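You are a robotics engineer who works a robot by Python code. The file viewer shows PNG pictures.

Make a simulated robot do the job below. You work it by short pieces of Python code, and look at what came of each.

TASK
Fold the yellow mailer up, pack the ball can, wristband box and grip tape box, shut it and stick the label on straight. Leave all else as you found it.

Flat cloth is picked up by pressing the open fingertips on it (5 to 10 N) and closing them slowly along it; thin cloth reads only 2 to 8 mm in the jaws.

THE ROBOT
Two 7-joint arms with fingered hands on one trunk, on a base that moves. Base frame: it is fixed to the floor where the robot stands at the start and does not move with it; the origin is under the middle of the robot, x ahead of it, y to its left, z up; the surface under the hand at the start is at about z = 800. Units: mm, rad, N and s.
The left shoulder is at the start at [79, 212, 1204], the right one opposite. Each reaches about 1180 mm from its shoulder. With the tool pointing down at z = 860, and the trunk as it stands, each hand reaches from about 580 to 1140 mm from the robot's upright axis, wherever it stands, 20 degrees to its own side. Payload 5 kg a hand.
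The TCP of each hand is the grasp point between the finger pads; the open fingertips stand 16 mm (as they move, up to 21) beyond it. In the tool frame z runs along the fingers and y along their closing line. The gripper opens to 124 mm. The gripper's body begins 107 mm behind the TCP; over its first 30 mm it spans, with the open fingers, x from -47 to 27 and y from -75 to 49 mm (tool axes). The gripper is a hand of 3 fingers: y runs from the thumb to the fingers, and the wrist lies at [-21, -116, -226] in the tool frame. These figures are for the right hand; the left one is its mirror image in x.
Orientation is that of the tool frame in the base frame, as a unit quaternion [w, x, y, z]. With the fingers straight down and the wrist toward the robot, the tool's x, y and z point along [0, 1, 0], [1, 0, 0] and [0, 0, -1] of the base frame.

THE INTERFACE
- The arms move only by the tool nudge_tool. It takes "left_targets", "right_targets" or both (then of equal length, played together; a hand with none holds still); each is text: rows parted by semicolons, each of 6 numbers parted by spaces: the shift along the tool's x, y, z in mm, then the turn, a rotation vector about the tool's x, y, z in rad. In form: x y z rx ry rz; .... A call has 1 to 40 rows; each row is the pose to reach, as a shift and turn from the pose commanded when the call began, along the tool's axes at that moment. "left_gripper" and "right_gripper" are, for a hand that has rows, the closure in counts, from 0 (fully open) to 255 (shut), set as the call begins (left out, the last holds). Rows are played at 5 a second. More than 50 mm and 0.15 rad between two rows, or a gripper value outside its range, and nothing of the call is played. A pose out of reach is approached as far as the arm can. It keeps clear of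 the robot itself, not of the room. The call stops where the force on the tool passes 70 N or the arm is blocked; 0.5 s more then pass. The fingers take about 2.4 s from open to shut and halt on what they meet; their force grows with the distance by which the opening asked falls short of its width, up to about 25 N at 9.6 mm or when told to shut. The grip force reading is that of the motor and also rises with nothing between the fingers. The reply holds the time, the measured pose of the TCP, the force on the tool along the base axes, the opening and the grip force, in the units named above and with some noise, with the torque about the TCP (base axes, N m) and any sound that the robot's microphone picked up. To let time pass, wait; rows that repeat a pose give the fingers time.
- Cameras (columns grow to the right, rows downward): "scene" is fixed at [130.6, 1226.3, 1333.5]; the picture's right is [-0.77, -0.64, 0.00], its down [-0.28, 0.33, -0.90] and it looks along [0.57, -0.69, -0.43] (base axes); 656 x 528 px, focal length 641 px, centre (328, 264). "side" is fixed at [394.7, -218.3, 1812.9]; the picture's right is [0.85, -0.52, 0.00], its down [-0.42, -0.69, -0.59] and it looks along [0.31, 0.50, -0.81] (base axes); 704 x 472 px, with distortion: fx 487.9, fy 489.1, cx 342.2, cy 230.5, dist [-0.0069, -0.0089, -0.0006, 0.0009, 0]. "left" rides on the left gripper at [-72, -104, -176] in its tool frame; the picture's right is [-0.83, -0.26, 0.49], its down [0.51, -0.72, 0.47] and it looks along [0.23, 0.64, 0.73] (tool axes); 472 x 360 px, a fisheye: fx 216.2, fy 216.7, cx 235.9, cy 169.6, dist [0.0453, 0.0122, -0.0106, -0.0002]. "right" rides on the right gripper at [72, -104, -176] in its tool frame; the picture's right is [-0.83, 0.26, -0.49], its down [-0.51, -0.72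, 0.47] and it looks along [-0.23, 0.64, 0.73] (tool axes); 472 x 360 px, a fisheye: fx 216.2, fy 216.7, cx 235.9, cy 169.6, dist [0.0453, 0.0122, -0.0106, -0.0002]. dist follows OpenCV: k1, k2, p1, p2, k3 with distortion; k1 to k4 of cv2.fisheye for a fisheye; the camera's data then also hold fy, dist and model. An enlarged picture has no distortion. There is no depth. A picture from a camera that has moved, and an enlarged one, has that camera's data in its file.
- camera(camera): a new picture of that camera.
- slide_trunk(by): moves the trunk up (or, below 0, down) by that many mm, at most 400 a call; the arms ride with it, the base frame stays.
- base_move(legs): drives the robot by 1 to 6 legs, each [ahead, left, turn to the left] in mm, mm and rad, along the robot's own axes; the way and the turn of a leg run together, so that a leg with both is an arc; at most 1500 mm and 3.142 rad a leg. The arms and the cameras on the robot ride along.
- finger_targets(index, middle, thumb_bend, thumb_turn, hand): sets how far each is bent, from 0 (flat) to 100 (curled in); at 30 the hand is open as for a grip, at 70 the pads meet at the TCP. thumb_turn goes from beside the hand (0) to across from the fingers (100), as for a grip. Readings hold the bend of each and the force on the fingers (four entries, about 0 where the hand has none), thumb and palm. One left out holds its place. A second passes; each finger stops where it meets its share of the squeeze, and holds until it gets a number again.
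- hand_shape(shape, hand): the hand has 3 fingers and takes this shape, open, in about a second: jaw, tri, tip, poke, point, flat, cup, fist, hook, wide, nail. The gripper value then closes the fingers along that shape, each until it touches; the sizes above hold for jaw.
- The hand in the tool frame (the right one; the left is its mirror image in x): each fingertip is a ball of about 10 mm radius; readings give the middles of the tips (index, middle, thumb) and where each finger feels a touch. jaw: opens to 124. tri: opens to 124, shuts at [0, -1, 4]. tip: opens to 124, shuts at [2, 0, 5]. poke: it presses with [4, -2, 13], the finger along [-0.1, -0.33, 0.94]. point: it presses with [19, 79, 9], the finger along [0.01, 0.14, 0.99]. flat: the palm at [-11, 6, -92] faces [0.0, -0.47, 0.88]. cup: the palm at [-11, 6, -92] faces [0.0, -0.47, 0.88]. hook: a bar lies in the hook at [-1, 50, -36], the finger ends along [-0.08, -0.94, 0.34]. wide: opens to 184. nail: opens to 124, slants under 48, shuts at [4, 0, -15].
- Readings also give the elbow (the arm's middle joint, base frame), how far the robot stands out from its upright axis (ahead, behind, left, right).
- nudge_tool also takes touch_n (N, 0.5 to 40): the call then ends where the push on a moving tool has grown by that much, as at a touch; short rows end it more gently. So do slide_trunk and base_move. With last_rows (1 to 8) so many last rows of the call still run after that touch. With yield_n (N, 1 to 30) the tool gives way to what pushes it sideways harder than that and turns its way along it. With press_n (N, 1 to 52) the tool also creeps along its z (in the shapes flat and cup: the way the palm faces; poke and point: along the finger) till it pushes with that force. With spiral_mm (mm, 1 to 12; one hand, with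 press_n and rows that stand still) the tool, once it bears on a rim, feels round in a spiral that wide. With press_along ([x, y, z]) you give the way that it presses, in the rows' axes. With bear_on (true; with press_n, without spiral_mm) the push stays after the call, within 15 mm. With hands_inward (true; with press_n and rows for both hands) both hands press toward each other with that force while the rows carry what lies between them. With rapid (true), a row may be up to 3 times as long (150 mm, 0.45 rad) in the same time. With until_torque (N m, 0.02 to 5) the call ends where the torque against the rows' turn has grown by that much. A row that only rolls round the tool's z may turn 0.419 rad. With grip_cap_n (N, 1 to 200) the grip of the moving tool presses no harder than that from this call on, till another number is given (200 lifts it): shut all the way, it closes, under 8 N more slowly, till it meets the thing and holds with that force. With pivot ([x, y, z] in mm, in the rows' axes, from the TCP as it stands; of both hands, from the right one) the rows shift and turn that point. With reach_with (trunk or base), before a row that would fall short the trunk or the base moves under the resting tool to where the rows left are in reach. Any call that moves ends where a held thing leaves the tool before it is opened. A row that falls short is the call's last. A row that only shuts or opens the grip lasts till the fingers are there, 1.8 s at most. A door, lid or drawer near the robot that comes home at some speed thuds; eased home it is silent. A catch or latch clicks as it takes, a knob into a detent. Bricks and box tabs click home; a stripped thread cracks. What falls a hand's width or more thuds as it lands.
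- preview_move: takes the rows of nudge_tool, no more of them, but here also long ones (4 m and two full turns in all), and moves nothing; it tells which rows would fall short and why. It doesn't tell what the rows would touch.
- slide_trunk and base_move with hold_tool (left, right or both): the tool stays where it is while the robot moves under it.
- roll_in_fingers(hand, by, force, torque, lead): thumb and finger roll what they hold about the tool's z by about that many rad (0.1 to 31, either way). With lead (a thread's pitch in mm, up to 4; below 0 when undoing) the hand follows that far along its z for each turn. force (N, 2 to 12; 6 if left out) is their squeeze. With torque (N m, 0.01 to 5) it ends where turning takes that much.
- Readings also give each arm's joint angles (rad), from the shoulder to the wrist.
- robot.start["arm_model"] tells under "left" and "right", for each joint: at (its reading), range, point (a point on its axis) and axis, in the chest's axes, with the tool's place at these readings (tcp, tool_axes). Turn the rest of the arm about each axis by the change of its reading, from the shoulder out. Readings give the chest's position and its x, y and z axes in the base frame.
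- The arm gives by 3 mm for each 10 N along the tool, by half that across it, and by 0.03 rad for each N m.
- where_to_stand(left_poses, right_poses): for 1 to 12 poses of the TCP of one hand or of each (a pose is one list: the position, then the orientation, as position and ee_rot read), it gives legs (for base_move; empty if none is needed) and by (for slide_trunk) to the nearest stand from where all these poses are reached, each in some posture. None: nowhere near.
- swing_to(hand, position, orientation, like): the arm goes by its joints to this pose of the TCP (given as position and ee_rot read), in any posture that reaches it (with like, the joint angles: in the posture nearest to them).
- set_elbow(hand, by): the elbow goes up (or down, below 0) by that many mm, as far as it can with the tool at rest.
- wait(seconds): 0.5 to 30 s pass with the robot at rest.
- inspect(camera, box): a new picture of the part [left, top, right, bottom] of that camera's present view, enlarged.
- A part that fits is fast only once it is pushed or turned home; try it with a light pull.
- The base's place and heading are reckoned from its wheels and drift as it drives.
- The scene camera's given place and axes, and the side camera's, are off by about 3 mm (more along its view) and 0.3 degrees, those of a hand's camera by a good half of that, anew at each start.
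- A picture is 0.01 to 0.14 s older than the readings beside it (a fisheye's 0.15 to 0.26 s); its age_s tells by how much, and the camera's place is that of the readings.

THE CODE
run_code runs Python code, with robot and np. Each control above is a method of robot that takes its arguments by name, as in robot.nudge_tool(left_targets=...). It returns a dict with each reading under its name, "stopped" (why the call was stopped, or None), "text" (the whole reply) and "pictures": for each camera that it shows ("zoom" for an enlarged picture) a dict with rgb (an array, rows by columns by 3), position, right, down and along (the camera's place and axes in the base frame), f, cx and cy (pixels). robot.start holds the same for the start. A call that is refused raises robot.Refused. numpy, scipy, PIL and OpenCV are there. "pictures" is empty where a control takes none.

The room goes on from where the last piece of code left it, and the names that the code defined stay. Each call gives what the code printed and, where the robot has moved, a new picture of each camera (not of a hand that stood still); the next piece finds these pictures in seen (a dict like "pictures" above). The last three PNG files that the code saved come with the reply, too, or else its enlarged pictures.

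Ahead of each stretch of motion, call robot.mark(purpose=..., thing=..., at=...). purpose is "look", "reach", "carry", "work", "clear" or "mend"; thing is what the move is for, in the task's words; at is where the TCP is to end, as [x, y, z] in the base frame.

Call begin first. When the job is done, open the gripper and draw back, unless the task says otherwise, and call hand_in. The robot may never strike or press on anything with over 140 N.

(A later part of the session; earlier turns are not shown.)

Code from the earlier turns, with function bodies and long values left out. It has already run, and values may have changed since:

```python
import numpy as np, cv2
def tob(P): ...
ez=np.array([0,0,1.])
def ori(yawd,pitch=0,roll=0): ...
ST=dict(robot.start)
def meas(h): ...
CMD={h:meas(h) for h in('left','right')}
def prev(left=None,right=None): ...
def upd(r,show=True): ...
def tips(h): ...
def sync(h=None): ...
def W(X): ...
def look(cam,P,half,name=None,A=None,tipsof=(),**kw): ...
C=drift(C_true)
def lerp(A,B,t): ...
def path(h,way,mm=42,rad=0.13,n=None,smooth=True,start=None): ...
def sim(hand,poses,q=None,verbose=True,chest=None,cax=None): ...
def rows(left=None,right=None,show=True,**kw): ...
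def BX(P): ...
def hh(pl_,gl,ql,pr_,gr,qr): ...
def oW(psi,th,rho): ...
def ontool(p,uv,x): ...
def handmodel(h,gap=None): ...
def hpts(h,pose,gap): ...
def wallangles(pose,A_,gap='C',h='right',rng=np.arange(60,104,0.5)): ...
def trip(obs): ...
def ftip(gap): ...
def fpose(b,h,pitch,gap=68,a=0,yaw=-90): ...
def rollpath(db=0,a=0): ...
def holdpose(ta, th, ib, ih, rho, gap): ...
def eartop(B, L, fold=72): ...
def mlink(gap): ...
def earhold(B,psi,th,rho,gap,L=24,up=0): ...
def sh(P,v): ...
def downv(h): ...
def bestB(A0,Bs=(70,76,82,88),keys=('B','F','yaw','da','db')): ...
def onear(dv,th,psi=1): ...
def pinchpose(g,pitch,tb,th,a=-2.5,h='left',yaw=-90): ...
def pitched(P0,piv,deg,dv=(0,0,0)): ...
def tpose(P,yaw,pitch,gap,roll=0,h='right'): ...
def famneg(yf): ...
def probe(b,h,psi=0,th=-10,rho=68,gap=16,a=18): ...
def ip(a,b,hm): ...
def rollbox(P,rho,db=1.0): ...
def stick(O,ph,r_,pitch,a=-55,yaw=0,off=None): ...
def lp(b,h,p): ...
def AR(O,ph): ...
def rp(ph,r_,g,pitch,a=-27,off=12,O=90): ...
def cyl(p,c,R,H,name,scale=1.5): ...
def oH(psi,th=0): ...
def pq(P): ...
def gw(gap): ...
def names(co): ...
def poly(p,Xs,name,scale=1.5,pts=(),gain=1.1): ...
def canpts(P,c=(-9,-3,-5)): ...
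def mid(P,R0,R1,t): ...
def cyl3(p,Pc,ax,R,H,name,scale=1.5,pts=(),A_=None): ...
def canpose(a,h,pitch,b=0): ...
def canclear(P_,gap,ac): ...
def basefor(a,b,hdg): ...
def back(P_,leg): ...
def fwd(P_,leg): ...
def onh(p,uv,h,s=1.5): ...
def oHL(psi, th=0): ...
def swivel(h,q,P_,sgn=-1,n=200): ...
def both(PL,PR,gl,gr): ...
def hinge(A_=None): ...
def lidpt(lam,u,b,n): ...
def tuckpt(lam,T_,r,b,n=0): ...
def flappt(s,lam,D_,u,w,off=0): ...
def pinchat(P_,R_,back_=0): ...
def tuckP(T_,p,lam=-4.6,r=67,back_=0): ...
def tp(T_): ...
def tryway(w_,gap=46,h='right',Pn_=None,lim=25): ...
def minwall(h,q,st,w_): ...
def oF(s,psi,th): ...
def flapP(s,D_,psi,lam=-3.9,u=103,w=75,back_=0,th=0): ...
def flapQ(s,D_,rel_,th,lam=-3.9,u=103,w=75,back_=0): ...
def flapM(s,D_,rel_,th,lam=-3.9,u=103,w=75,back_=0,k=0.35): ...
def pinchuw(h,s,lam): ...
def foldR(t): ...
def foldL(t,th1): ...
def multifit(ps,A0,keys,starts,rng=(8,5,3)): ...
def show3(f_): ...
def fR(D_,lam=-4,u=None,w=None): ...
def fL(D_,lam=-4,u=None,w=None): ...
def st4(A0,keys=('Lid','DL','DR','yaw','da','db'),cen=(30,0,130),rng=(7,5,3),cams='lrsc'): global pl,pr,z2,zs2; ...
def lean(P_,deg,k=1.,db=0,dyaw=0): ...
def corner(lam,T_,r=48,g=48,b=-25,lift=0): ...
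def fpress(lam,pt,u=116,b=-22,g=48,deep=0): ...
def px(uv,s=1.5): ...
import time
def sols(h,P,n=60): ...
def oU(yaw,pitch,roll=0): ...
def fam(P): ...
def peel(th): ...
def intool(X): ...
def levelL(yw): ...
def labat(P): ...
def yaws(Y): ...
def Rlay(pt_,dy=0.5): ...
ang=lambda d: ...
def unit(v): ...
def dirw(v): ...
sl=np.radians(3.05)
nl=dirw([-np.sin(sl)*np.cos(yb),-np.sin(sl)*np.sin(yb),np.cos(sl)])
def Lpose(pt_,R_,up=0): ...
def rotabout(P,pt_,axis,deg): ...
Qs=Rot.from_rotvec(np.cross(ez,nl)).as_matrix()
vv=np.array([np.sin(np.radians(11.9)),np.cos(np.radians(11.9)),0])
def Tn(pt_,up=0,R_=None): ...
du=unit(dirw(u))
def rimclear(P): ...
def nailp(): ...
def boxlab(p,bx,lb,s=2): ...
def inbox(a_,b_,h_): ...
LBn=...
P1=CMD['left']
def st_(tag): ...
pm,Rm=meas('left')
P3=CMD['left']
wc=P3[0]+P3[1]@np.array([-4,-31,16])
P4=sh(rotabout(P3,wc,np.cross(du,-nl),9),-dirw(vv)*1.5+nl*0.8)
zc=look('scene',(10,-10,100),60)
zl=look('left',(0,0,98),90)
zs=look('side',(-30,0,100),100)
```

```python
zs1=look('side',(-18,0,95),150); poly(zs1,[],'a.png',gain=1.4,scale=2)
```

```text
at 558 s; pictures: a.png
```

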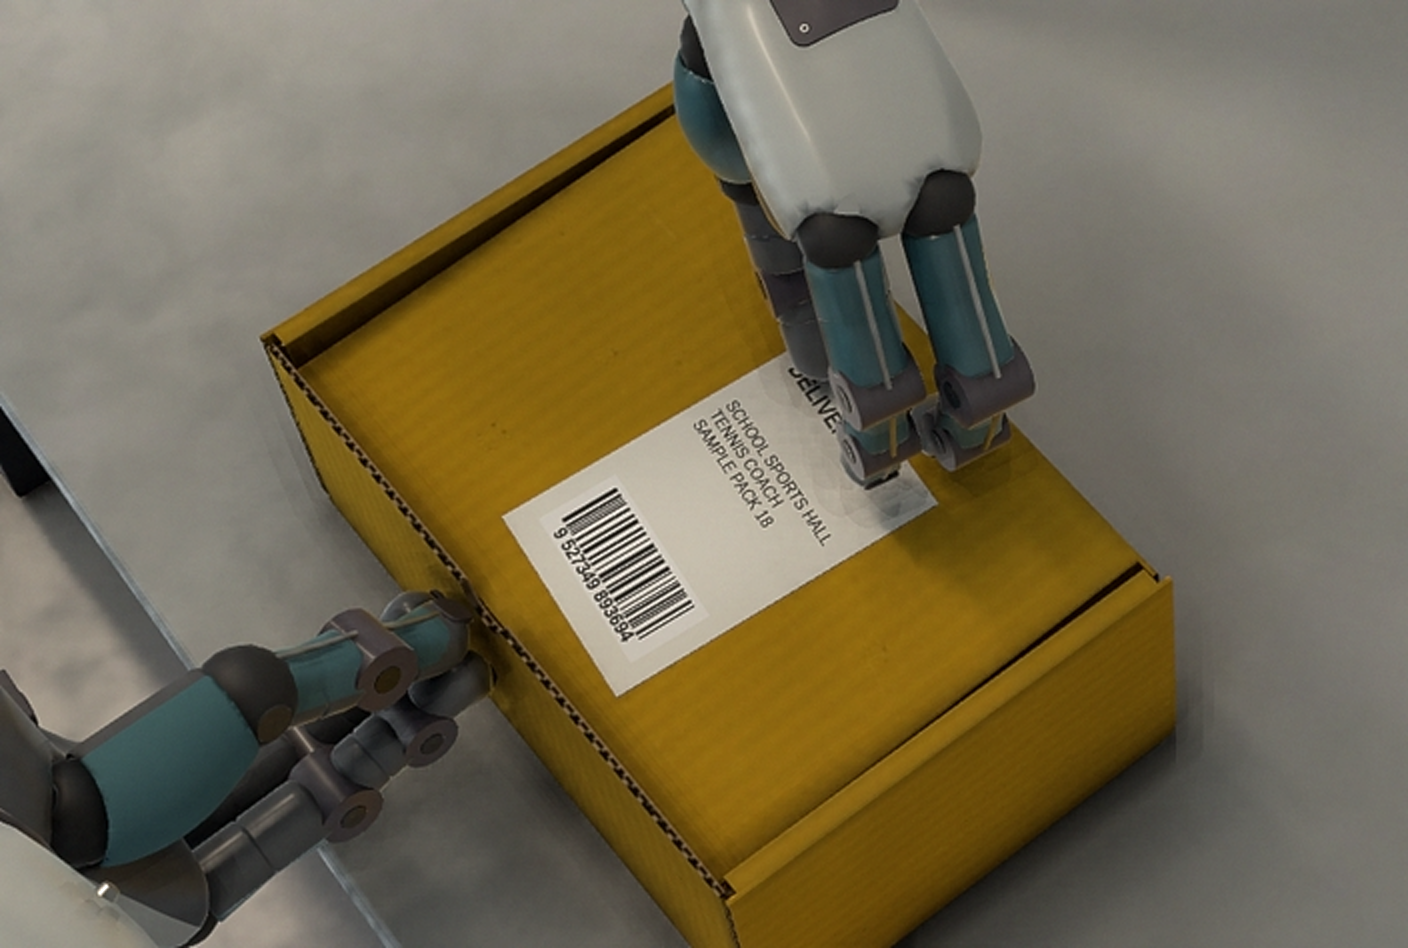

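```python
cb2,yb2,L2=boxlab(zs1,{'FL':(260,338),'FR':(729,899),'BR':(1171,580)},{'NL':(502,517),'FR':(938,504),'NR':(618,698)})
yb2d=np.degrees(yb2); ylab=ang(L2['FR']-L2['NR']); print(ylab)
u=np.array([np.cos(np.radians(ylab)),np.sin(np.radians(ylab)),np.tan(sl)]); vv=np.array([-np.sin(np.radians(ylab)),np.cos(np.radians(ylab)),0]); du=unit(dirw(u)); dv=-dirw(vv); dv=unit(dv-nl*(dv@nl))
LBn=np.array([L2['NL'],L2['NR'],L2['FR'],L2['FR']+L2['NL']-L2['NR']])
def boxclear(P,h,g):
    Ph,rh,Nh=handmodel(h,g); Pm=BX(P[0]+Ph@P[1].T); Pb=np.c_[(Pm[:,:2]-cb2)@np.array([[np.cos(yb2),-np.sin(yb2)],[np.sin(yb2),np.cos(yb2)]]),Pm[:,2]]
    d=np.linalg.norm(np.maximum(np.abs(Pb-[0,0,50])-[82.5,130,51],0),axis=1)-rh; k=d.argmin(); return int(round(d[k])),str(Nh[k]),Pb[k].round().tolist(),int((Pm[:,2]-rh).min())
RB=(W(inbox(-50,-158,76)),oU(yb2d+8,80))
print(boxclear(RB,'right',1))
wr=[(W(inbox(-128,-5,78)),oU(yb2d,82)),(W(inbox(-125,-175,85)),oU(yb2d,80)),(W(inbox(-60,-172,78)),oU(yb2d+6,80)),RB]
PR=path('right',wr,mm=30); print(len(PR),[boxclear(P,'right',1)[0] for P in PR])
q,w=sim('right',PR); print(minwall('right',np.array(ST['right_joint angles']),CMD['right'],wr))
```

```text
box centre [-15.9   4.9] yaw -4.29 res 0.9
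NL [-73.6  34.8  94.5] in box [-59.7  25.5]
FR [ 24.1 -60.4 100. ] in box [ 44.8 -62.1]
NR [-87.6 -40.2  94. ] in box [-68.1 -50.4]
FR NR skew -5.92 113.7
NL NR skew -6.31 76.3
-10.217539273890866
(2, 'middle', [-50.0, -142.0, 65.0], 21)
9 [24, 29, 29, 28, 28, 28, 23, 16, 2]
right q [ 1.34  1.1  -1.82  2.16  0.14 -1.01 -1.55] err 0.0 elbow [-437. -508.  423.] wrist [-281. -141.  229.] {'tab': 157, 'wall': 42, 'board': 505}
(array([ 1.34336871,  1.09634867, -1.81959078,  2.15926053,  0.13487041,
       -1.0137415 , -1.55464987]), 40, np.float64(1.01), [(-345, -385, 324), (-459, -517, 414), (-446, -514, 425), (-436, -508, 423)])
at 558 s; pictures: none, as the robot has not moved
```

```python
S=[s for s in sols('right',CMD['right'],200) if s[0][5]<0 and s[0][6]<0]
S.sort(key=lambda s:abs(tob(s[1][3])[2]-175)); qlow=S[0][0]; print(qlow.round(2),tob(S[0][1][3]).round())
print(minwall('right',qlow,CMD['right'],wr))
RS=Qs@ori(ylab-55,20,0); cT=np.array([-5.5,-30.3,16.2])
S3=L2['NL']+6*u+8*vv+[1.5,0,0]
P1=CMD['left']; pm,Rm=meas('left'); print('cmd-meas',(tob(P1[0])-tob(pm)).round(1))
wl=[sh(P1,ez*20),Tn(S3,20,RS),Tn(S3,4,RS)]
PL=path('left',wl,mm=30); print(len(PL)); sim('left',PL); print(prev(left=PL)['text'][:30])
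print([hh(P,31,None,CMD['right'],1,np.array(ST['right_joint angles']))[0] for P in PL], hh(PL[-1],31,None,RB,1,None))
```

```text
[ 0.65  0.6  -1.09  2.14 -0.12 -1.52 -1.86] [-483. -344.  172.]
(array([ 0.63992335,  1.03590295, -0.98411671,  2.15881144,  0.18057702,
       -1.07139045, -1.97225686]), 39, np.float64(1.07), [(-502, -367, 179), (-566, -507, 305), (-542, -503, 310), (-534, -497, 304)])
cmd-meas [ 1.5 -3.1 -1.4]
6
left q [ 1.08  0.6  -1.16  1.82  1.07 -0.64 -0.16] err 0.2 elbow [-366.  569.  275.] wrist [-119.  202.  293.] {'tab': 213, 'wall': 440, 'board': 193}
every row is in reach
left fin
[119, 102, 86, 70, 55, 39] (127, 'index', 'middle')
at 558 s; pictures: scene, side
```

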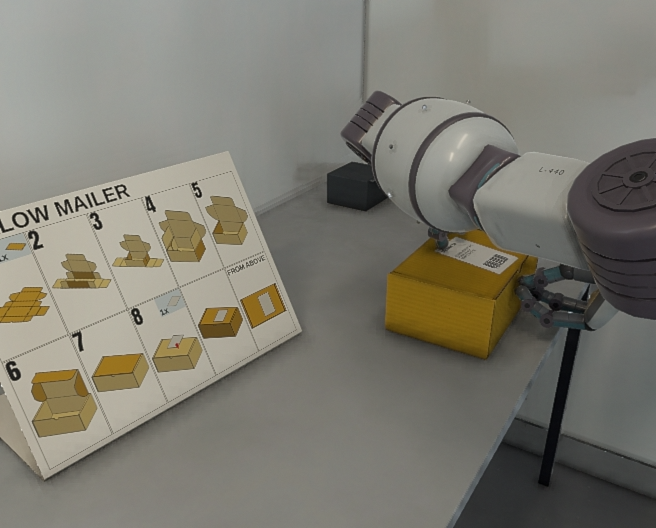

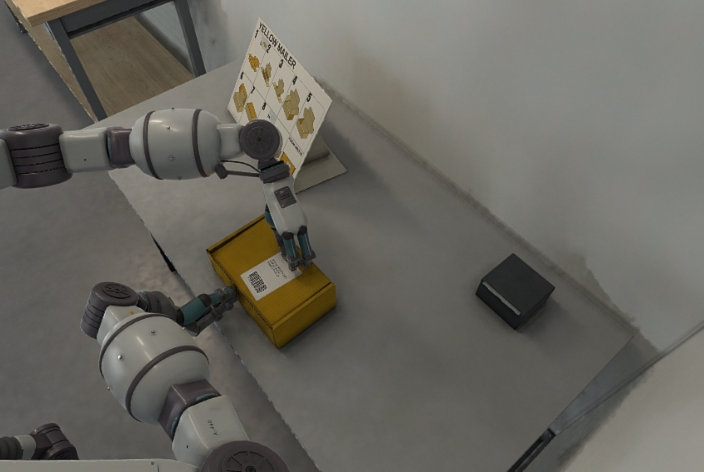

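```python
sw=swivel('right',np.array(ST['right_joint angles']),CMD['right'],-1)
for q,e,c in sw[::8]+[sw[-1]]:
    print(q.round(2),e.round(),minwall('right',q,CMD['right'],wr)[1:])
print()
# brace on the right wall's top edge with the knuckles: a shorter way, further back
for nm,w_ in (('b',[(W(inbox(-125,0,85)),oU(yb2d,80)),(W(inbox(-105,-40,165)),oU(yb2d-10,66)),(W(inbox(-35,-150,150)),oU(yb2d-25,55)),(W(inbox(-35,-160,95)),oU(yb2d-25,50))]),):
    print(nm,[boxclear(P,'right',1) for P in w_])
    for q,e,c in [(np.array(ST['right_joint angles']),np.zeros(3),0)]+sw[::12]: print(e.round(),minwall('right',q,CMD['right'],w_)[1:])
```

```text
[ 1.21  0.68 -1.73  2.14  0.09 -1.53 -1.37] [-337. -368.  315.] (39, np.float64(1.02), [(-351, -387, 318), (-463, -517, 410), (-450, -514, 421), (-440, -508, 418)])
[ 1.03  0.69 -1.53  2.14  0.02 -1.54 -1.52] [-380. -372.  267.] (34, np.float64(1.03), [(-395, -392, 272), (-494, -520, 379), (-478, -517, 388), (-469, -511, 384)])
[ 0.85  0.66 -1.32  2.14 -0.04 -1.54 -1.68] [-426. -365.  222.] (32, np.float64(1.05), [(-442, -387, 228), (-525, -518, 348), (-506, -514, 355), (-497, -508, 349)])
[ 0.68  0.61 -1.12  2.14 -0.11 -1.53 -1.83] [-475. -348.  179.] (37, np.float64(1.07), [(-493, -371, 186), (-560, -509, 312), (-537, -506, 317), (-528, -499, 311)])
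[ 0.52  0.53 -0.94  2.14 -0.18 -1.5  -2.  ] [-527. -318.  139.] (53, np.float64(1.09), [(-547, -342, 146), (-603, -489, 267), (-572, -487, 272), (-563, -480, 266)])
[ 0.37  0.42 -0.76  2.14 -0.25 -1.46 -2.18] [-581. -274.  105.] (89, np.float64(1.13), [(-604, -298, 111), (-655, -448, 212), (-613, -451, 219), (-603, -445, 214)])
[ 0.25  0.28 -0.6   2.14 -0.32 -1.41 -2.37] [-633. -215.   80.] (144, np.float64(1.17), [(-659, -238, 85), (-705, -380, 156), (-653, -393, 163), (-641, -389, 161)])
[ 0.15  0.12 -0.46  2.14 -0.37 -1.34 -2.57] [-679. -143.   68.] (216, np.float64(1.21), [(-708, -164, 72), (-742, -296, 113), (-684, -318, 117), (-671, -317, 116)])
[ 0.11  0.03 -0.4   2.14 -0.4  -1.3  -2.67] [-699. -103.   67.] (256, np.float64(1.22), [(-729, -123, 71), (-754, -251, 98), (-694, -277, 99), (-682, -276, 98)])

b [(27, 'thumb', [-119.0, 0.0, 95.0], 30), (44, 'middle', [-116.0, -23.0, 146.0], 122), (17, 'middle', [-80.0, -113.0, 131.0], 117), (-13, 'middle', [-82.0, -123.0, 81.0], 66)]
[0. 0. 0.] (112, np.float64(1.45), [(-340, -383, 329), (-328, -406, 385), (-364, -454, 414), (-373, -455, 398)])
[-337. -368.  315.] (112, np.float64(1.47), [(-345, -384, 323), (-332, -406, 377), (-367, -453, 407), (-375, -454, 392)])
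[-402. -370.  244.] (128, np.float64(1.56), [(-411, -387, 252), (-378, -391, 289), (-398, -432, 320), (-411, -434, 308)])
[-475. -348.  179.] (180, np.float64(1.55), [(-484, -365, 186), (-434, -348, 203), (-434, -376, 225), (-451, -378, 215)])
[-554. -298.  121.] (232, np.float64(1.51), [(-565, -314, 126), (-494, -272, 130), (-458, -312, 166), (-476, -316, 159)])
[-633. -215.   80.] (309, np.float64(1.44), [(-647, -229, 83), (-551, -171, 84), (-491, -161, 102), (-507, -164, 96)])
[-699. -103.   67.] (417, np.float64(1.33), [(-715, -114, 69), (-598, -51, 73), (-501, -20, 102), (-511, -13, 100)])
at 558 s; pictures: none, as the robot has not moved
```

```python
RS=Qs@ori(ylab-135,6,0)
FLn=LBn[3]; S3=FLn+8*u-16*vv+[1.5,0,0]
cT=np.array([-5.5,8,17.])      # guess for the curled thumb
P1=CMD['left']
PH=Tn(S3,22,RS); print(tob(PH[0]).round())
PL=[sh(P1,ez*8)]+path('left',[sh(P1,ez*22),PH],start=sh(P1,ez*8),mm=30)
q,w=sim('left',PL+[Tn(S3,0,RS)]); t_=prev(left=PL+[Tn(S3,0,RS)])['text']; print(t_[:30],[boxclear(P,'left',31)[0] for P in PL])
if t_.startswith('every'):
    robot.mark(purpose='mend',thing='label',at=Tn(S3,0,RS)[0].round().tolist())
    r=rows(left=PL,grip_cap_n=200)
    r=robot.finger_targets(index=22,middle=22,hand='left'); upd(r,False); print(ST['left_bend'],ST['left_fingertips'])
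    r=robot.finger_targets(thumb_bend=78,hand='left'); upd(r,False); print(ST['left_bend'],ST['left_fingertips'])
    time.sleep(0.3)
    zc=look('scene',(35,-10,120),70); poly(zc,[LBn],'b.png',gain=1.3,pts=tips('left'))
    zl=look('left',(30,-10,110),70); poly(zl,[LBn],'c.png',gain=1.3,pts=tips('left'))
    zr=look('right',(35,-10,120),70); poly(zr,[LBn],'a.png',gain=1.3,pts=tips('left'))
```

```text
[ 54.  -1. 139.]
left q [ 1.5  -0.08 -1.26  0.52  1.78 -1.72 -1.99] err 0.0 elbow [-220.  261.  404.] wrist [170.  61. 336.] {'tab': 243, 'wall': 342, 'board': 137}
every row is in reach
left fin [8, 20, 21, 22, 22, 22, 23, 24]
t 559.6 stopped: None ["left joints allow a turn about the tool's z of: [0.349, -5.061]", 'stops so far: 1']
  l tcp [ 53.2  -0.3 136.5] F [0.3 0.2 0. ] gap 29.9 ff [0.0, 0.0, 0.1, 0.1, 0.0, 0.1] elb [-216.  277.  411.] 
     tips [[27.6, -6.8, 132.4], [41.6, -28.5, 132.7], [74.4, 14.0, 129.7]]
  r tcp [-111.    21.1   73.4] F [-0.2  0.5 -1. ] gap 0.0 ff [0.0, 0.1, 0.0, 0.0, 0.0, 0.1] elb [-332. -367.  324.] 
     tips [[-107.4, 13.4, 66.9], [-107.1, 36.6, 70.1], [-108.0, 21.5, 79.0]]
[29.0, 27.0, 48.0, 100.0] [[-10.2, 76.3, 1.3], [14.7, 76.6, 7.0], [0.1, -26.0, 4.8]]
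[21.0, 22.0, 80.0, 100.0] [[-10.0, 86.1, -3.4], [14.2, 88.1, 1.3], [-5.3, 6.9, -4.4]]
at 562 s; pictures: scene, left, side, b.png, c.png, a.png
```

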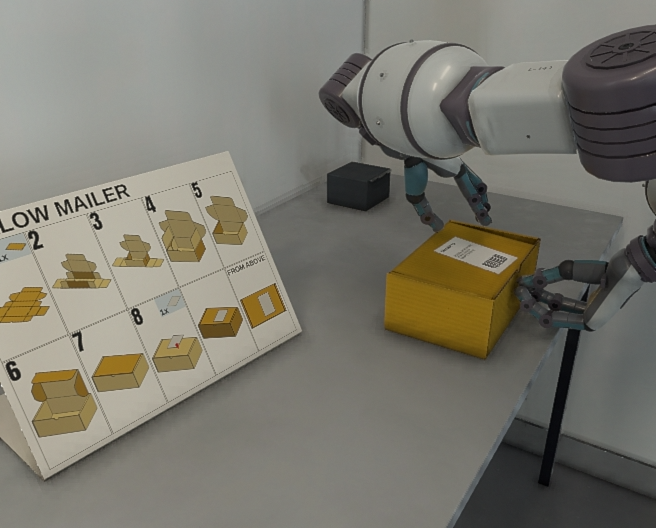

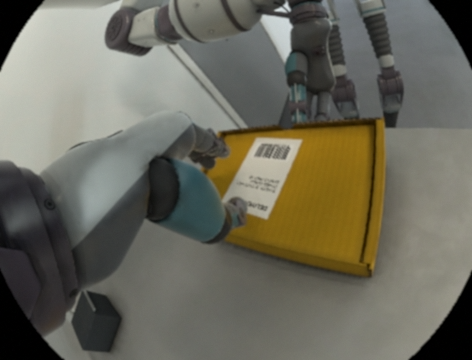

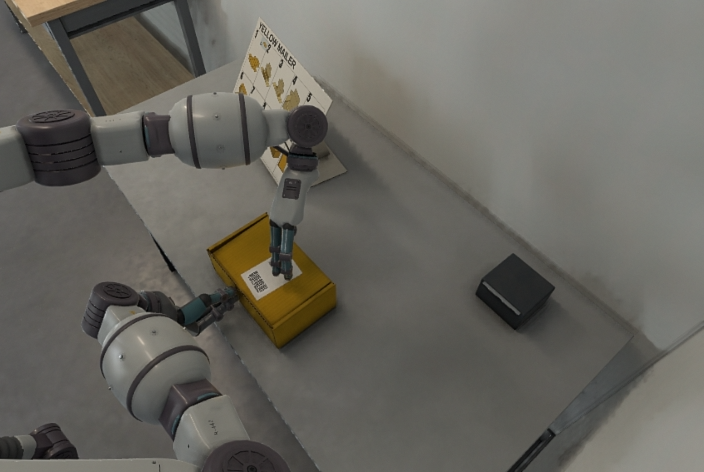

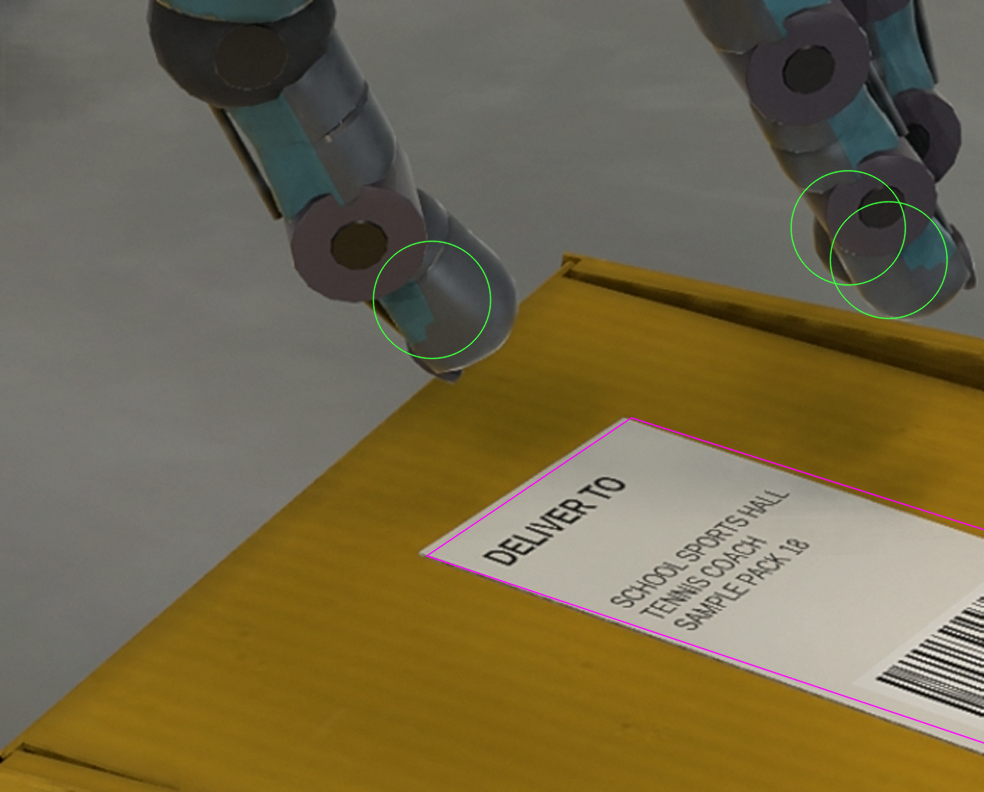

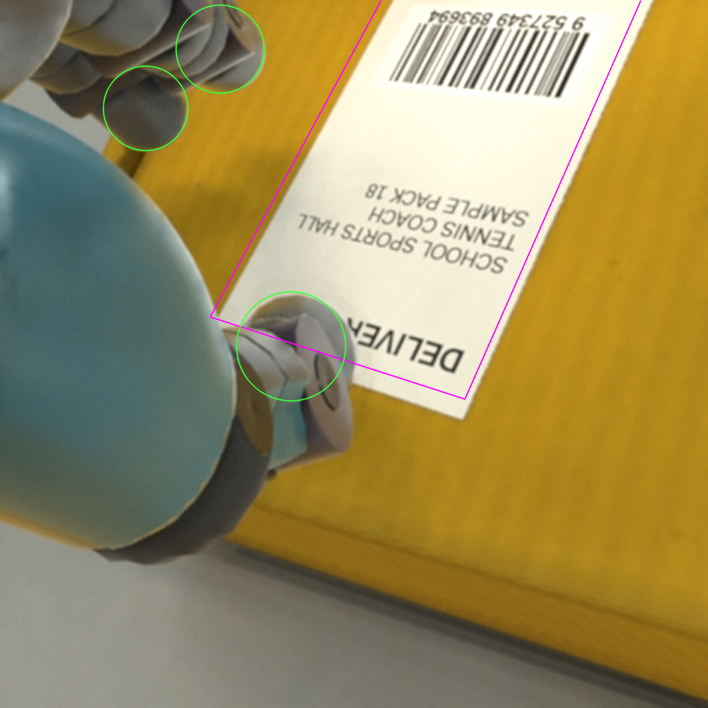

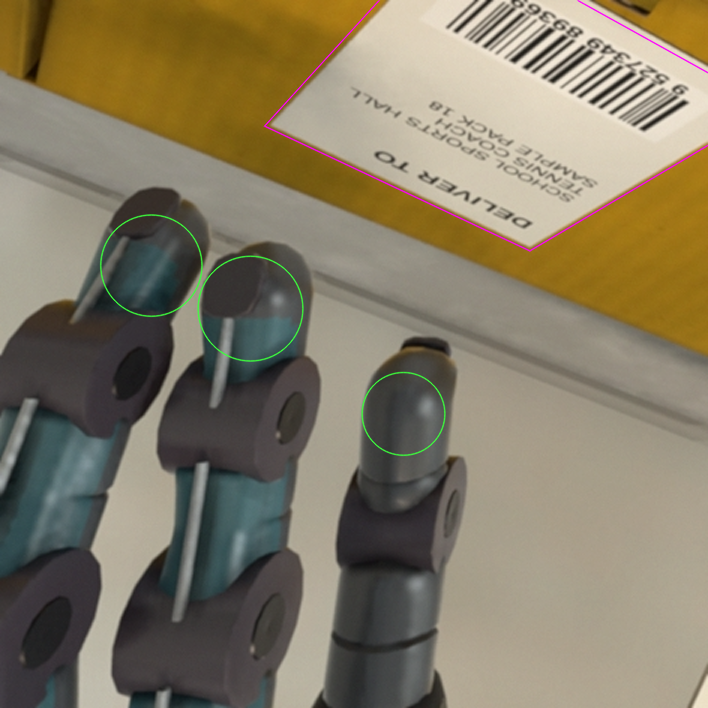

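```python
pm,Rm=meas('left')
Xn=trip([(zc,px((458,379))),(zr,px((447,341)))]); print(tob(Xn).round(1),(Rm.T@(Xn-pm)).round(1))
FLn=onh(zc,(420,553),100.6); FRn=onh(zc,(625,417),100.2); print(FLn.round(1),FRn.round(1),onh(zl,(463,418),100.6).round(1))
cT=np.array([-10.5,7.5,9.5])
print('guess',tob(pm+Rm@cT).round(1))
sync('left')
S3=FLn+7*u-18*vv
off_=pm+Rm@cT-Xn; print('offset',off_.round(1))
PT=(W(S3)-RS@(Rm.T@(Xn-pm)),RS)
robot.mark(purpose='mend',thing='label',at=PT[0].round().tolist())
r=rows(left=[lerp(CMD['left'],sh(PT,nl*6),.5),sh(PT,nl*6),sh(PT,nl*2.5),sh(PT,nl*0)]); st_('touch')
for k in range(5):
    if ST['left_finger forces'][4]>7: break
    r=rows(left=[sh(CMD['left'],-nl*1.6)]*2,show=False); st_(k)
print(ST['left_fingertips'],ST['left_finger forces'])
time.sleep(0.3)
zc=look('scene',(35,-5,105),35); poly(zc,[],'b.png',gain=1.4)
zr=look('right',(35,-5,105),45); poly(zr,[],'a.png',gain=1.3)
```

```text
[ 38.3   2.8 127.2] [-11.3  10.1   9.8]
[ 39.3  14.5 100.6] [ 24.9 -59.6 100.2] [ 42.1  15.4 100.6]
guess [ 40.9   3.6 127.3]
offset [2.3 1.4 0.1]
t 563.1 stopped: None ["left joints allow a turn about the tool's z of: [0.175, -4.712]", 'stops so far: 1']
  l tcp [ 57.8  -8.  109.4] F [ 0.3  0.1 -0.5] gap 63.6 ff [0.0, 0.1, 0.1, 0.0, 0.0, 0.1] elb [-220.  242.  413.] 
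     tips [[-18.7, -48.1, 117.7], [-6.8, -69.5, 114.0], [48.2, -7.9, 114.0]]
  r tcp [-110.8   21.1   73.4] F [0.4 0.  0.5] gap 0.0 ff [0.0, 0.0, 0.0, 0.0, 0.1, 0.0] elb [-332. -367.  324.] 
     tips [[-107.2, 13.4, 66.9], [-106.9, 36.6, 70.1], [-107.8, 21.5, 79.0]]
touch L along 0.3 up -0.5 R along 0.4 ff 0.0 [0.0, 0.0, 0.0, 0.0, 0.1, 0.0] nail None None rtcp [-110.8   21.1   73.4]
0 L along 0.5 up 0.7 R along 0.1 ff 1.3 [0.0, 0.0, 0.0, 0.0, 0.0, 0.0] nail [46.6 -3.9 98.4] [-10.1, 6.4, 9.2] rtcp [-111.    21.1   73.4]
1 L along 0.1 up 1.6 R along -0.4 ff 2.2 [0.0, 0.1, 0.0, 0.0, 0.0, 0.0] nail [43.7 -5.7 98.2] [-10.1, 11.4, 8.6] rtcp [-111.1   21.4   73.6]
2 L along -0.7 up -0.7 R along -0.8 ff 0.0 [0.0, 0.0, 0.0, 0.1, 0.0, 0.0] nail None None rtcp [-110.6   21.4   73.8]
3 L along -0.8 up 6.8 R along 0.3 ff 7.0 [0.0, 0.0, 0.0, 0.0, 0.0, 0.0] nail [ 49.9 -13.8  99.5] [-1.4, 9.5, 7.0] rtcp [-111.5   20.9   73.5]
4 L along -0.7 up 7.3 R along -1.0 ff 10.2 [0.0, 0.0, 0.0, 0.0, 0.0, 0.0] nail [38.5 -0.6 98.7] [-15.4, 14.9, 9.2] rtcp [-113.3   22.7   73.6]
[[-10.0, 86.1, -3.4], [14.2, 88.1, 1.3], [-10.7, 15.0, -5.0]] [0.0, 0.1, 0.1, 0.0, 10.2, 0.0]
at 568 s; pictures: scene, left, side, b.png, a.png
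```

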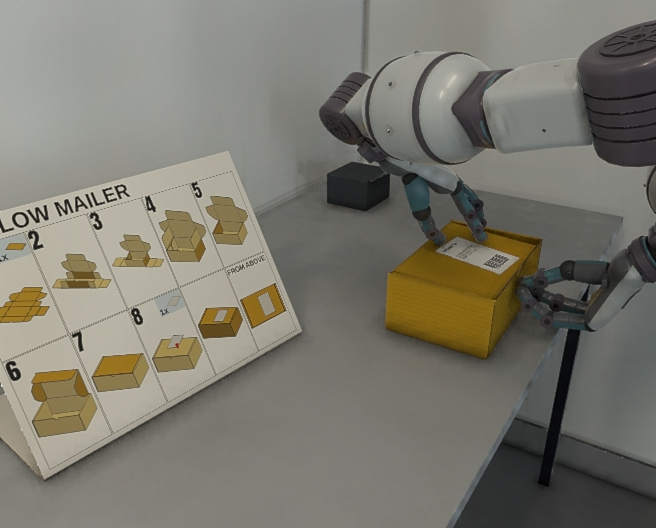

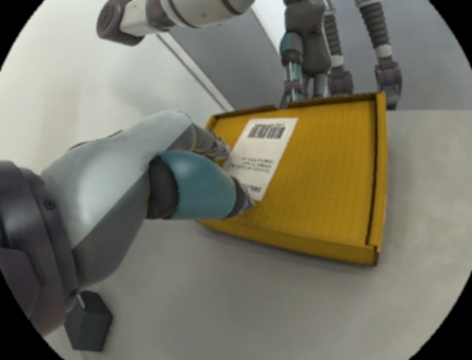

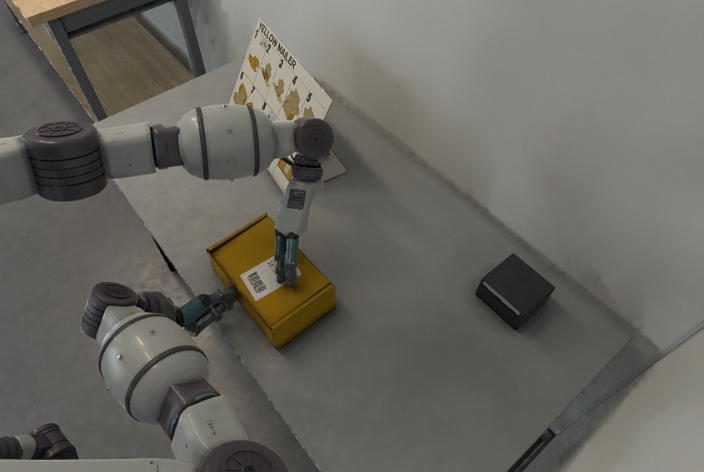

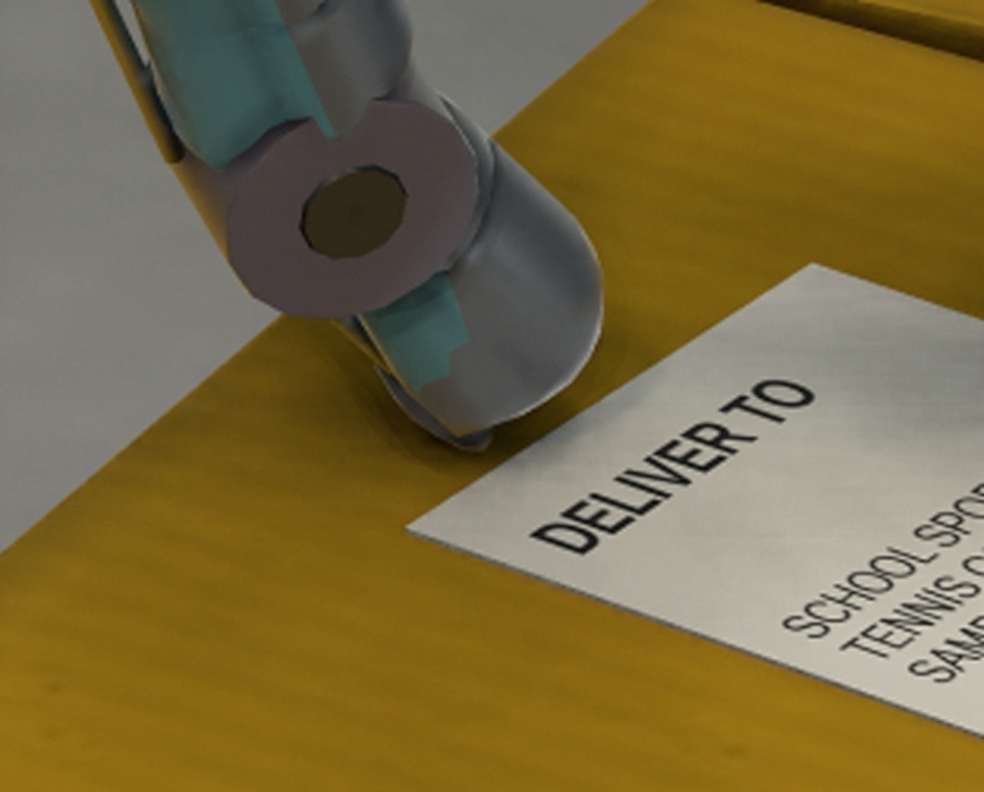

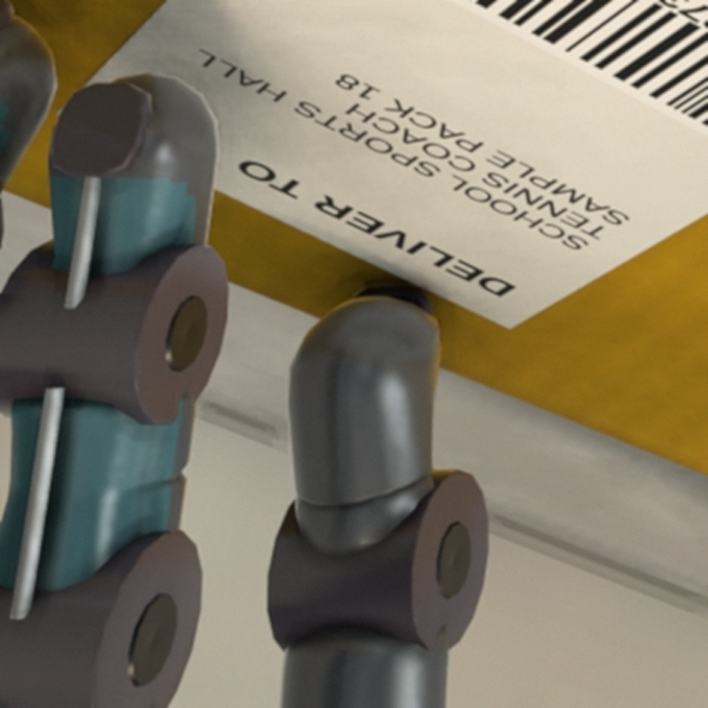

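```python
P1=CMD['left']
for s_ in ((1.5,3,4.5,4.5),(6,7.5,9,9),(10.5,12,13,13)):
    r=rows(left=[sh(P1,-du*x) for x in s_],show=False); st_(s_[-1]); print('   ',ST['left_fingertips'][2],ST['left_finger forces'])
    zc=look('scene',(30,-5,105),35); poly(zc,[],'s%d.png'%s_[-1] if False else {4.5:'a.png',9:'b.png',13:'c.png'}[s_[-1]],gain=1.4,scale=1.2)
    if np.linalg.norm(ST['left_force'])>26: break
```

```text
4.5 L along 0.5 up 6.9 R along -2.5 ff 7.5 [0.0, 0.0, 0.0, 0.0, 0.1, 0.1] nail [38.5 -0.3 98.1] [-16.2, 6.5, 7.2] rtcp [-113.8   22.3   73.8]
    [-10.4, 5.0, -5.9] [0.1, 0.1, 0.0, 0.1, 7.5, 0.0]
9 L along -2.7 up 10.5 R along -1.6 ff 11.4 [0.1, 0.0, 0.0, 0.0, 0.0, 0.0] nail [42.2 -6.3 99.2] [0.9, 12.6, 9.1] rtcp [-114.4   22.2   74.9]
    [3.9, 12.8, -4.1] [0.0, 0.0, 0.0, 0.1, 11.4, 0.1]
13 L along 9.5 up 8.1 R along -6.5 ff 33.3 [0.1, 0.0, 0.1, 0.0, 0.1, 0.0] nail [ 37.6   8.2 101.6] [-12.9, 8.2, 5.4] rtcp [-114.1   22.4   74.8]
    [-9.7, 11.5, -5.1] [0.0, 0.0, 0.0, 0.0, 33.3, 0.1]
at 572 s; pictures: scene, left, side, a.png, b.png, c.png
```

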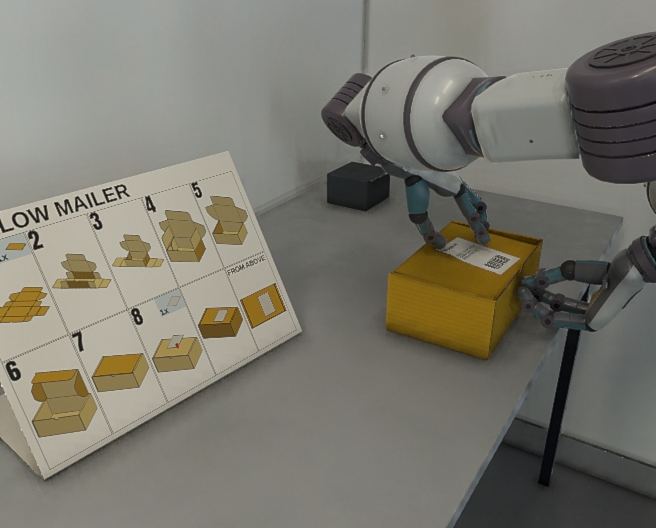

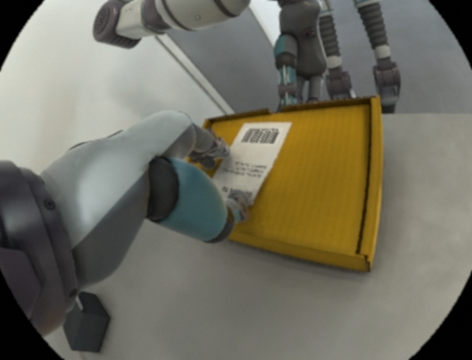

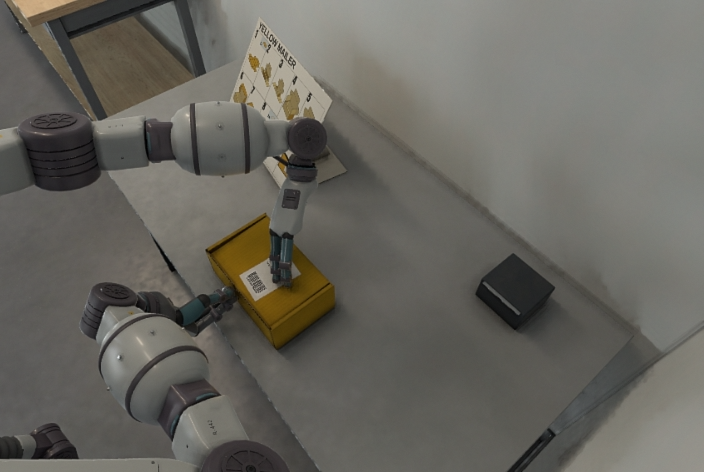

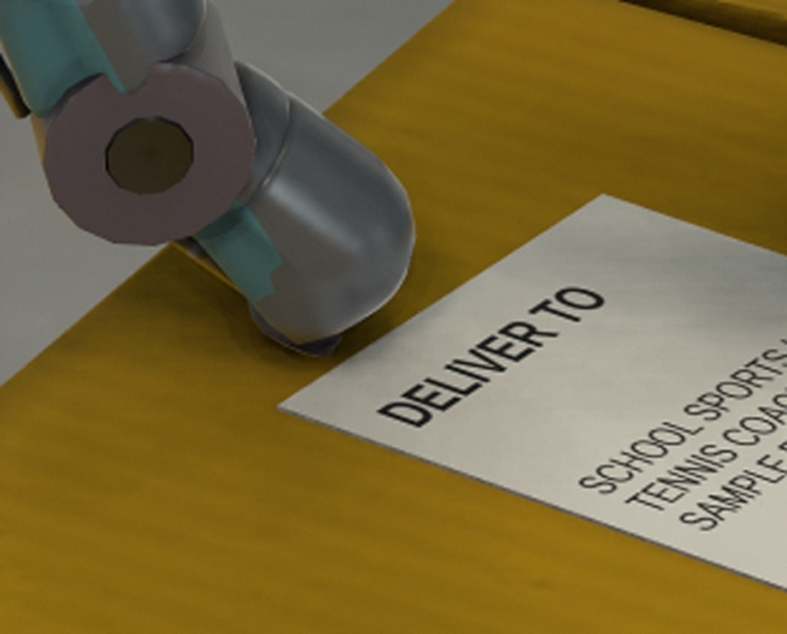

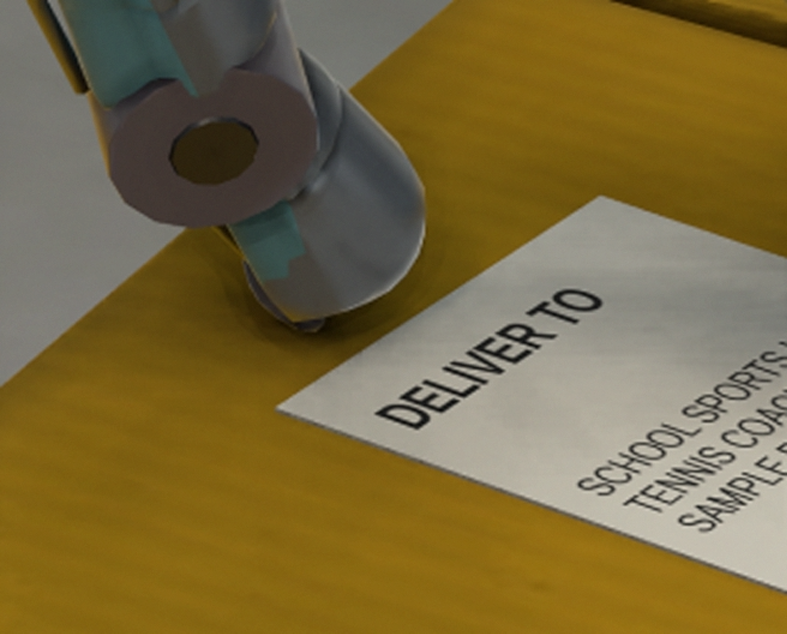

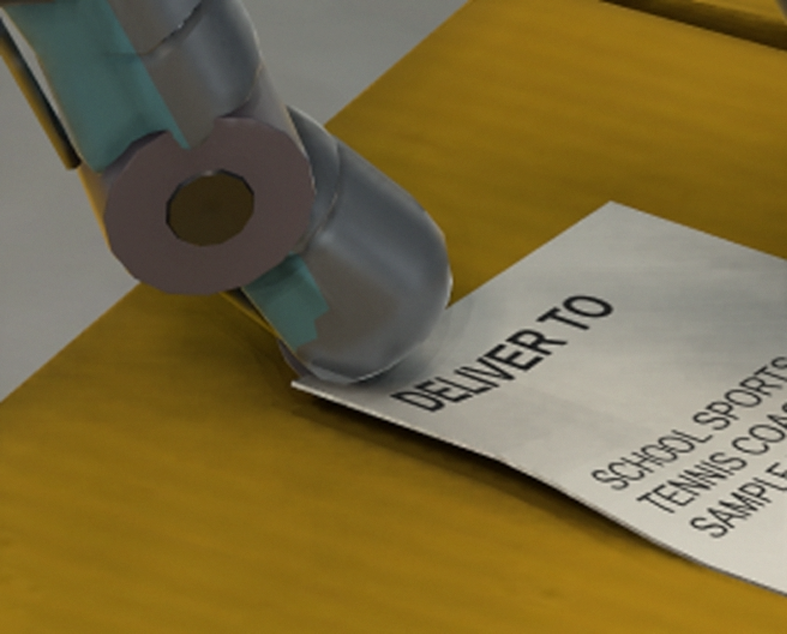

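```python
r=robot.wait(seconds=0.5); upd(r,False); st_('now'); print(ST['left_fingertips'],ST['left_finger forces'],ST['left_bend'])
zc=look('scene',(-10,-5,105),60); poly(zc,[],'a.png',gain=1.4)
zl=look('left',(10,0,105),55); poly(zl,[],'b.png',gain=1.2)
zr=look('right',(10,-15,105),60); poly(zr,[],'c.png',gain=1.2)
```

```text
now L along -0.9 up 6.7 R along 0.5 ff 8.2 [0.0, 0.0, 0.0, 0.0, 0.0, 0.0] nail [39.8 -8.4 99.3] [4.0, 12.2, 8.4] rtcp [-111.3   20.9   74.8]
[[-10.0, 86.1, -3.4], [14.2, 88.1, 1.3], [6.8, 13.7, -6.8]] [0.1, 0.0, 0.1, 0.1, 8.2, 0.0] [22.0, 22.0, 85.0, 92.0]
at 573 s; pictures: scene, side, a.png, b.png, c.png
```

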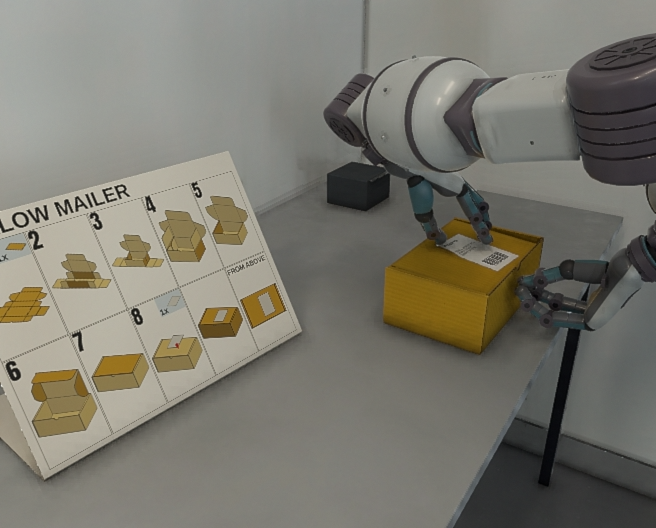

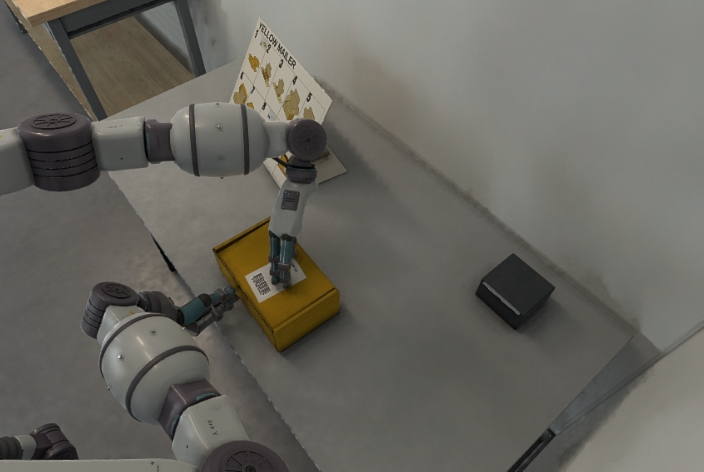

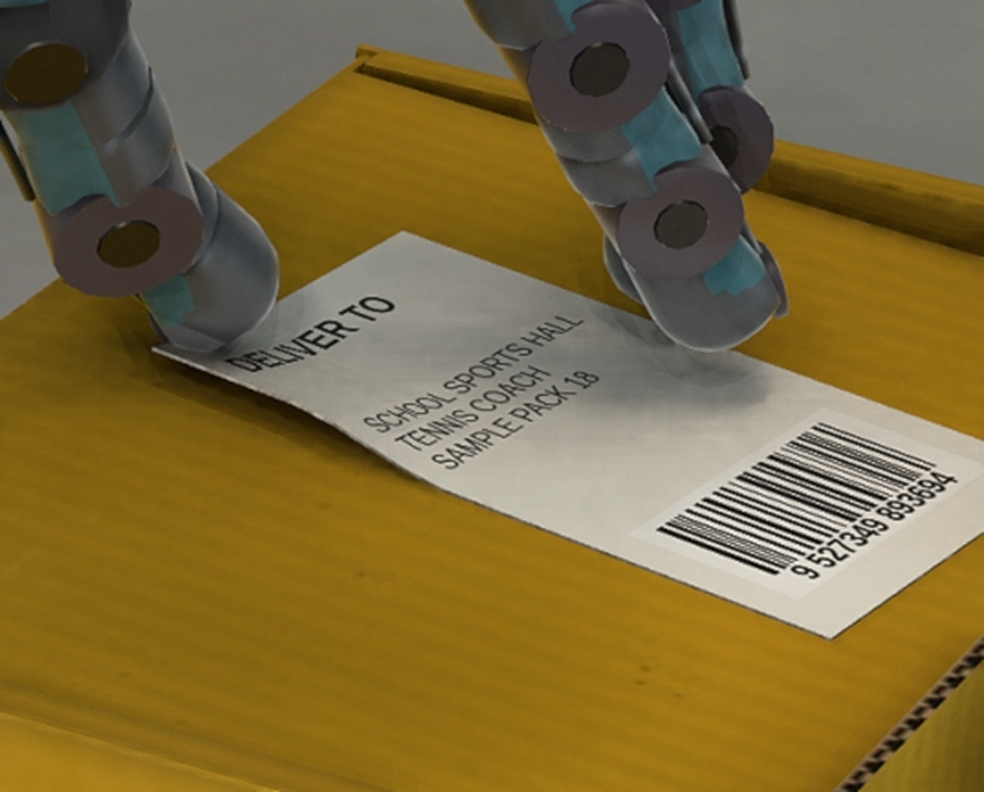

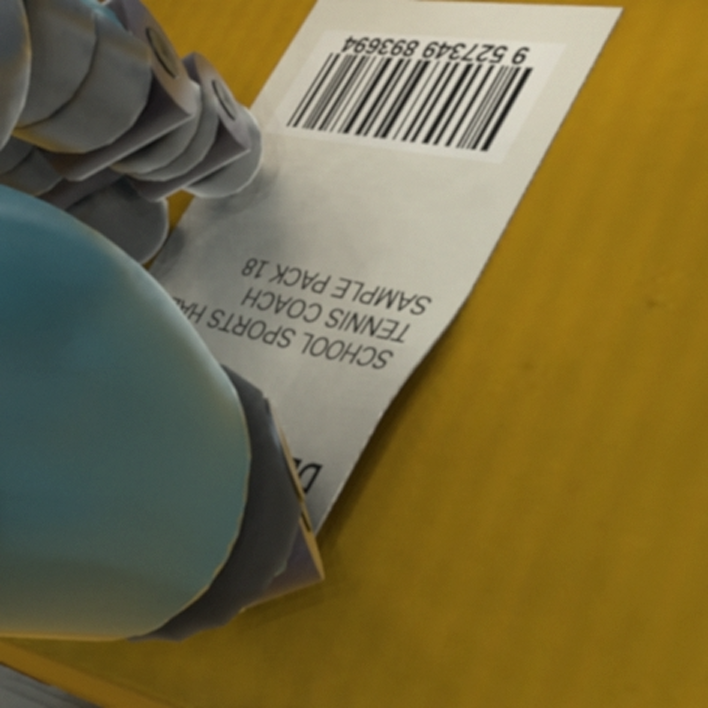

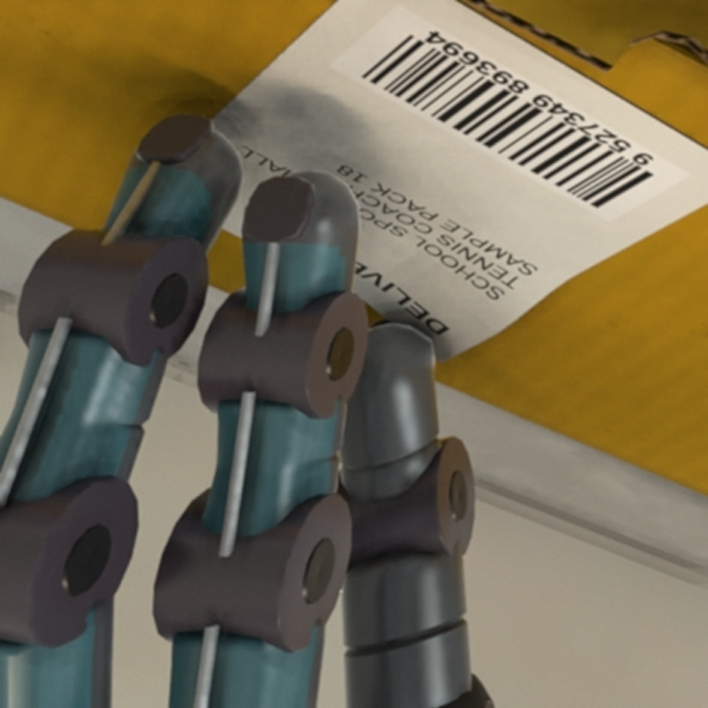

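```python
P1=CMD['left']; pm,Rm=meas('left'); print('cmd-meas',(tob(P1[0])-tob(pm)).round(1))
robot.mark(purpose='mend',thing='label',at=(P1[0]+nl*20-du*8).round().tolist())
r=rows(left=[sh(P1,nl*a_-du*b_) for a_,b_ in((3,1.5),(6,3),(9,4.5),(12,5.5),(15,6.5),(18,7.5),(20,8))],show=False); st_('up'); print(r['stopped'],ST['left_fingertips'],ST['left_finger forces'],ST['left_bend'])
zc=look('scene',(-10,-5,108),65); poly(zc,[],'a.png',gain=1.4)
zl=look('left',(10,0,108),60); poly(zl,[],'b.png',gain=1.2)
zs=look('side',(-20,0,100),110); poly(zs,[],'c.png',gain=1.3)
```

```text
cmd-meas [-0.9 -4.4  0. ]
up L along -0.4 up -0.7 R along -2.1 ff 0.0 [0.0, 0.0, 0.0, 0.1, 0.0, 0.0] nail None None rtcp [-111.2   21.1   74.5]
None [[-10.0, 86.1, -3.4], [14.2, 88.1, 1.3], [-7.1, 17.2, -10.3]] [0.0, 0.1, 0.0, 0.1, 0.0, 0.0] [22.0, 22.0, 95.0, 84.0]
at 575 s; pictures: scene, left, side, a.png, b.png, c.png
```

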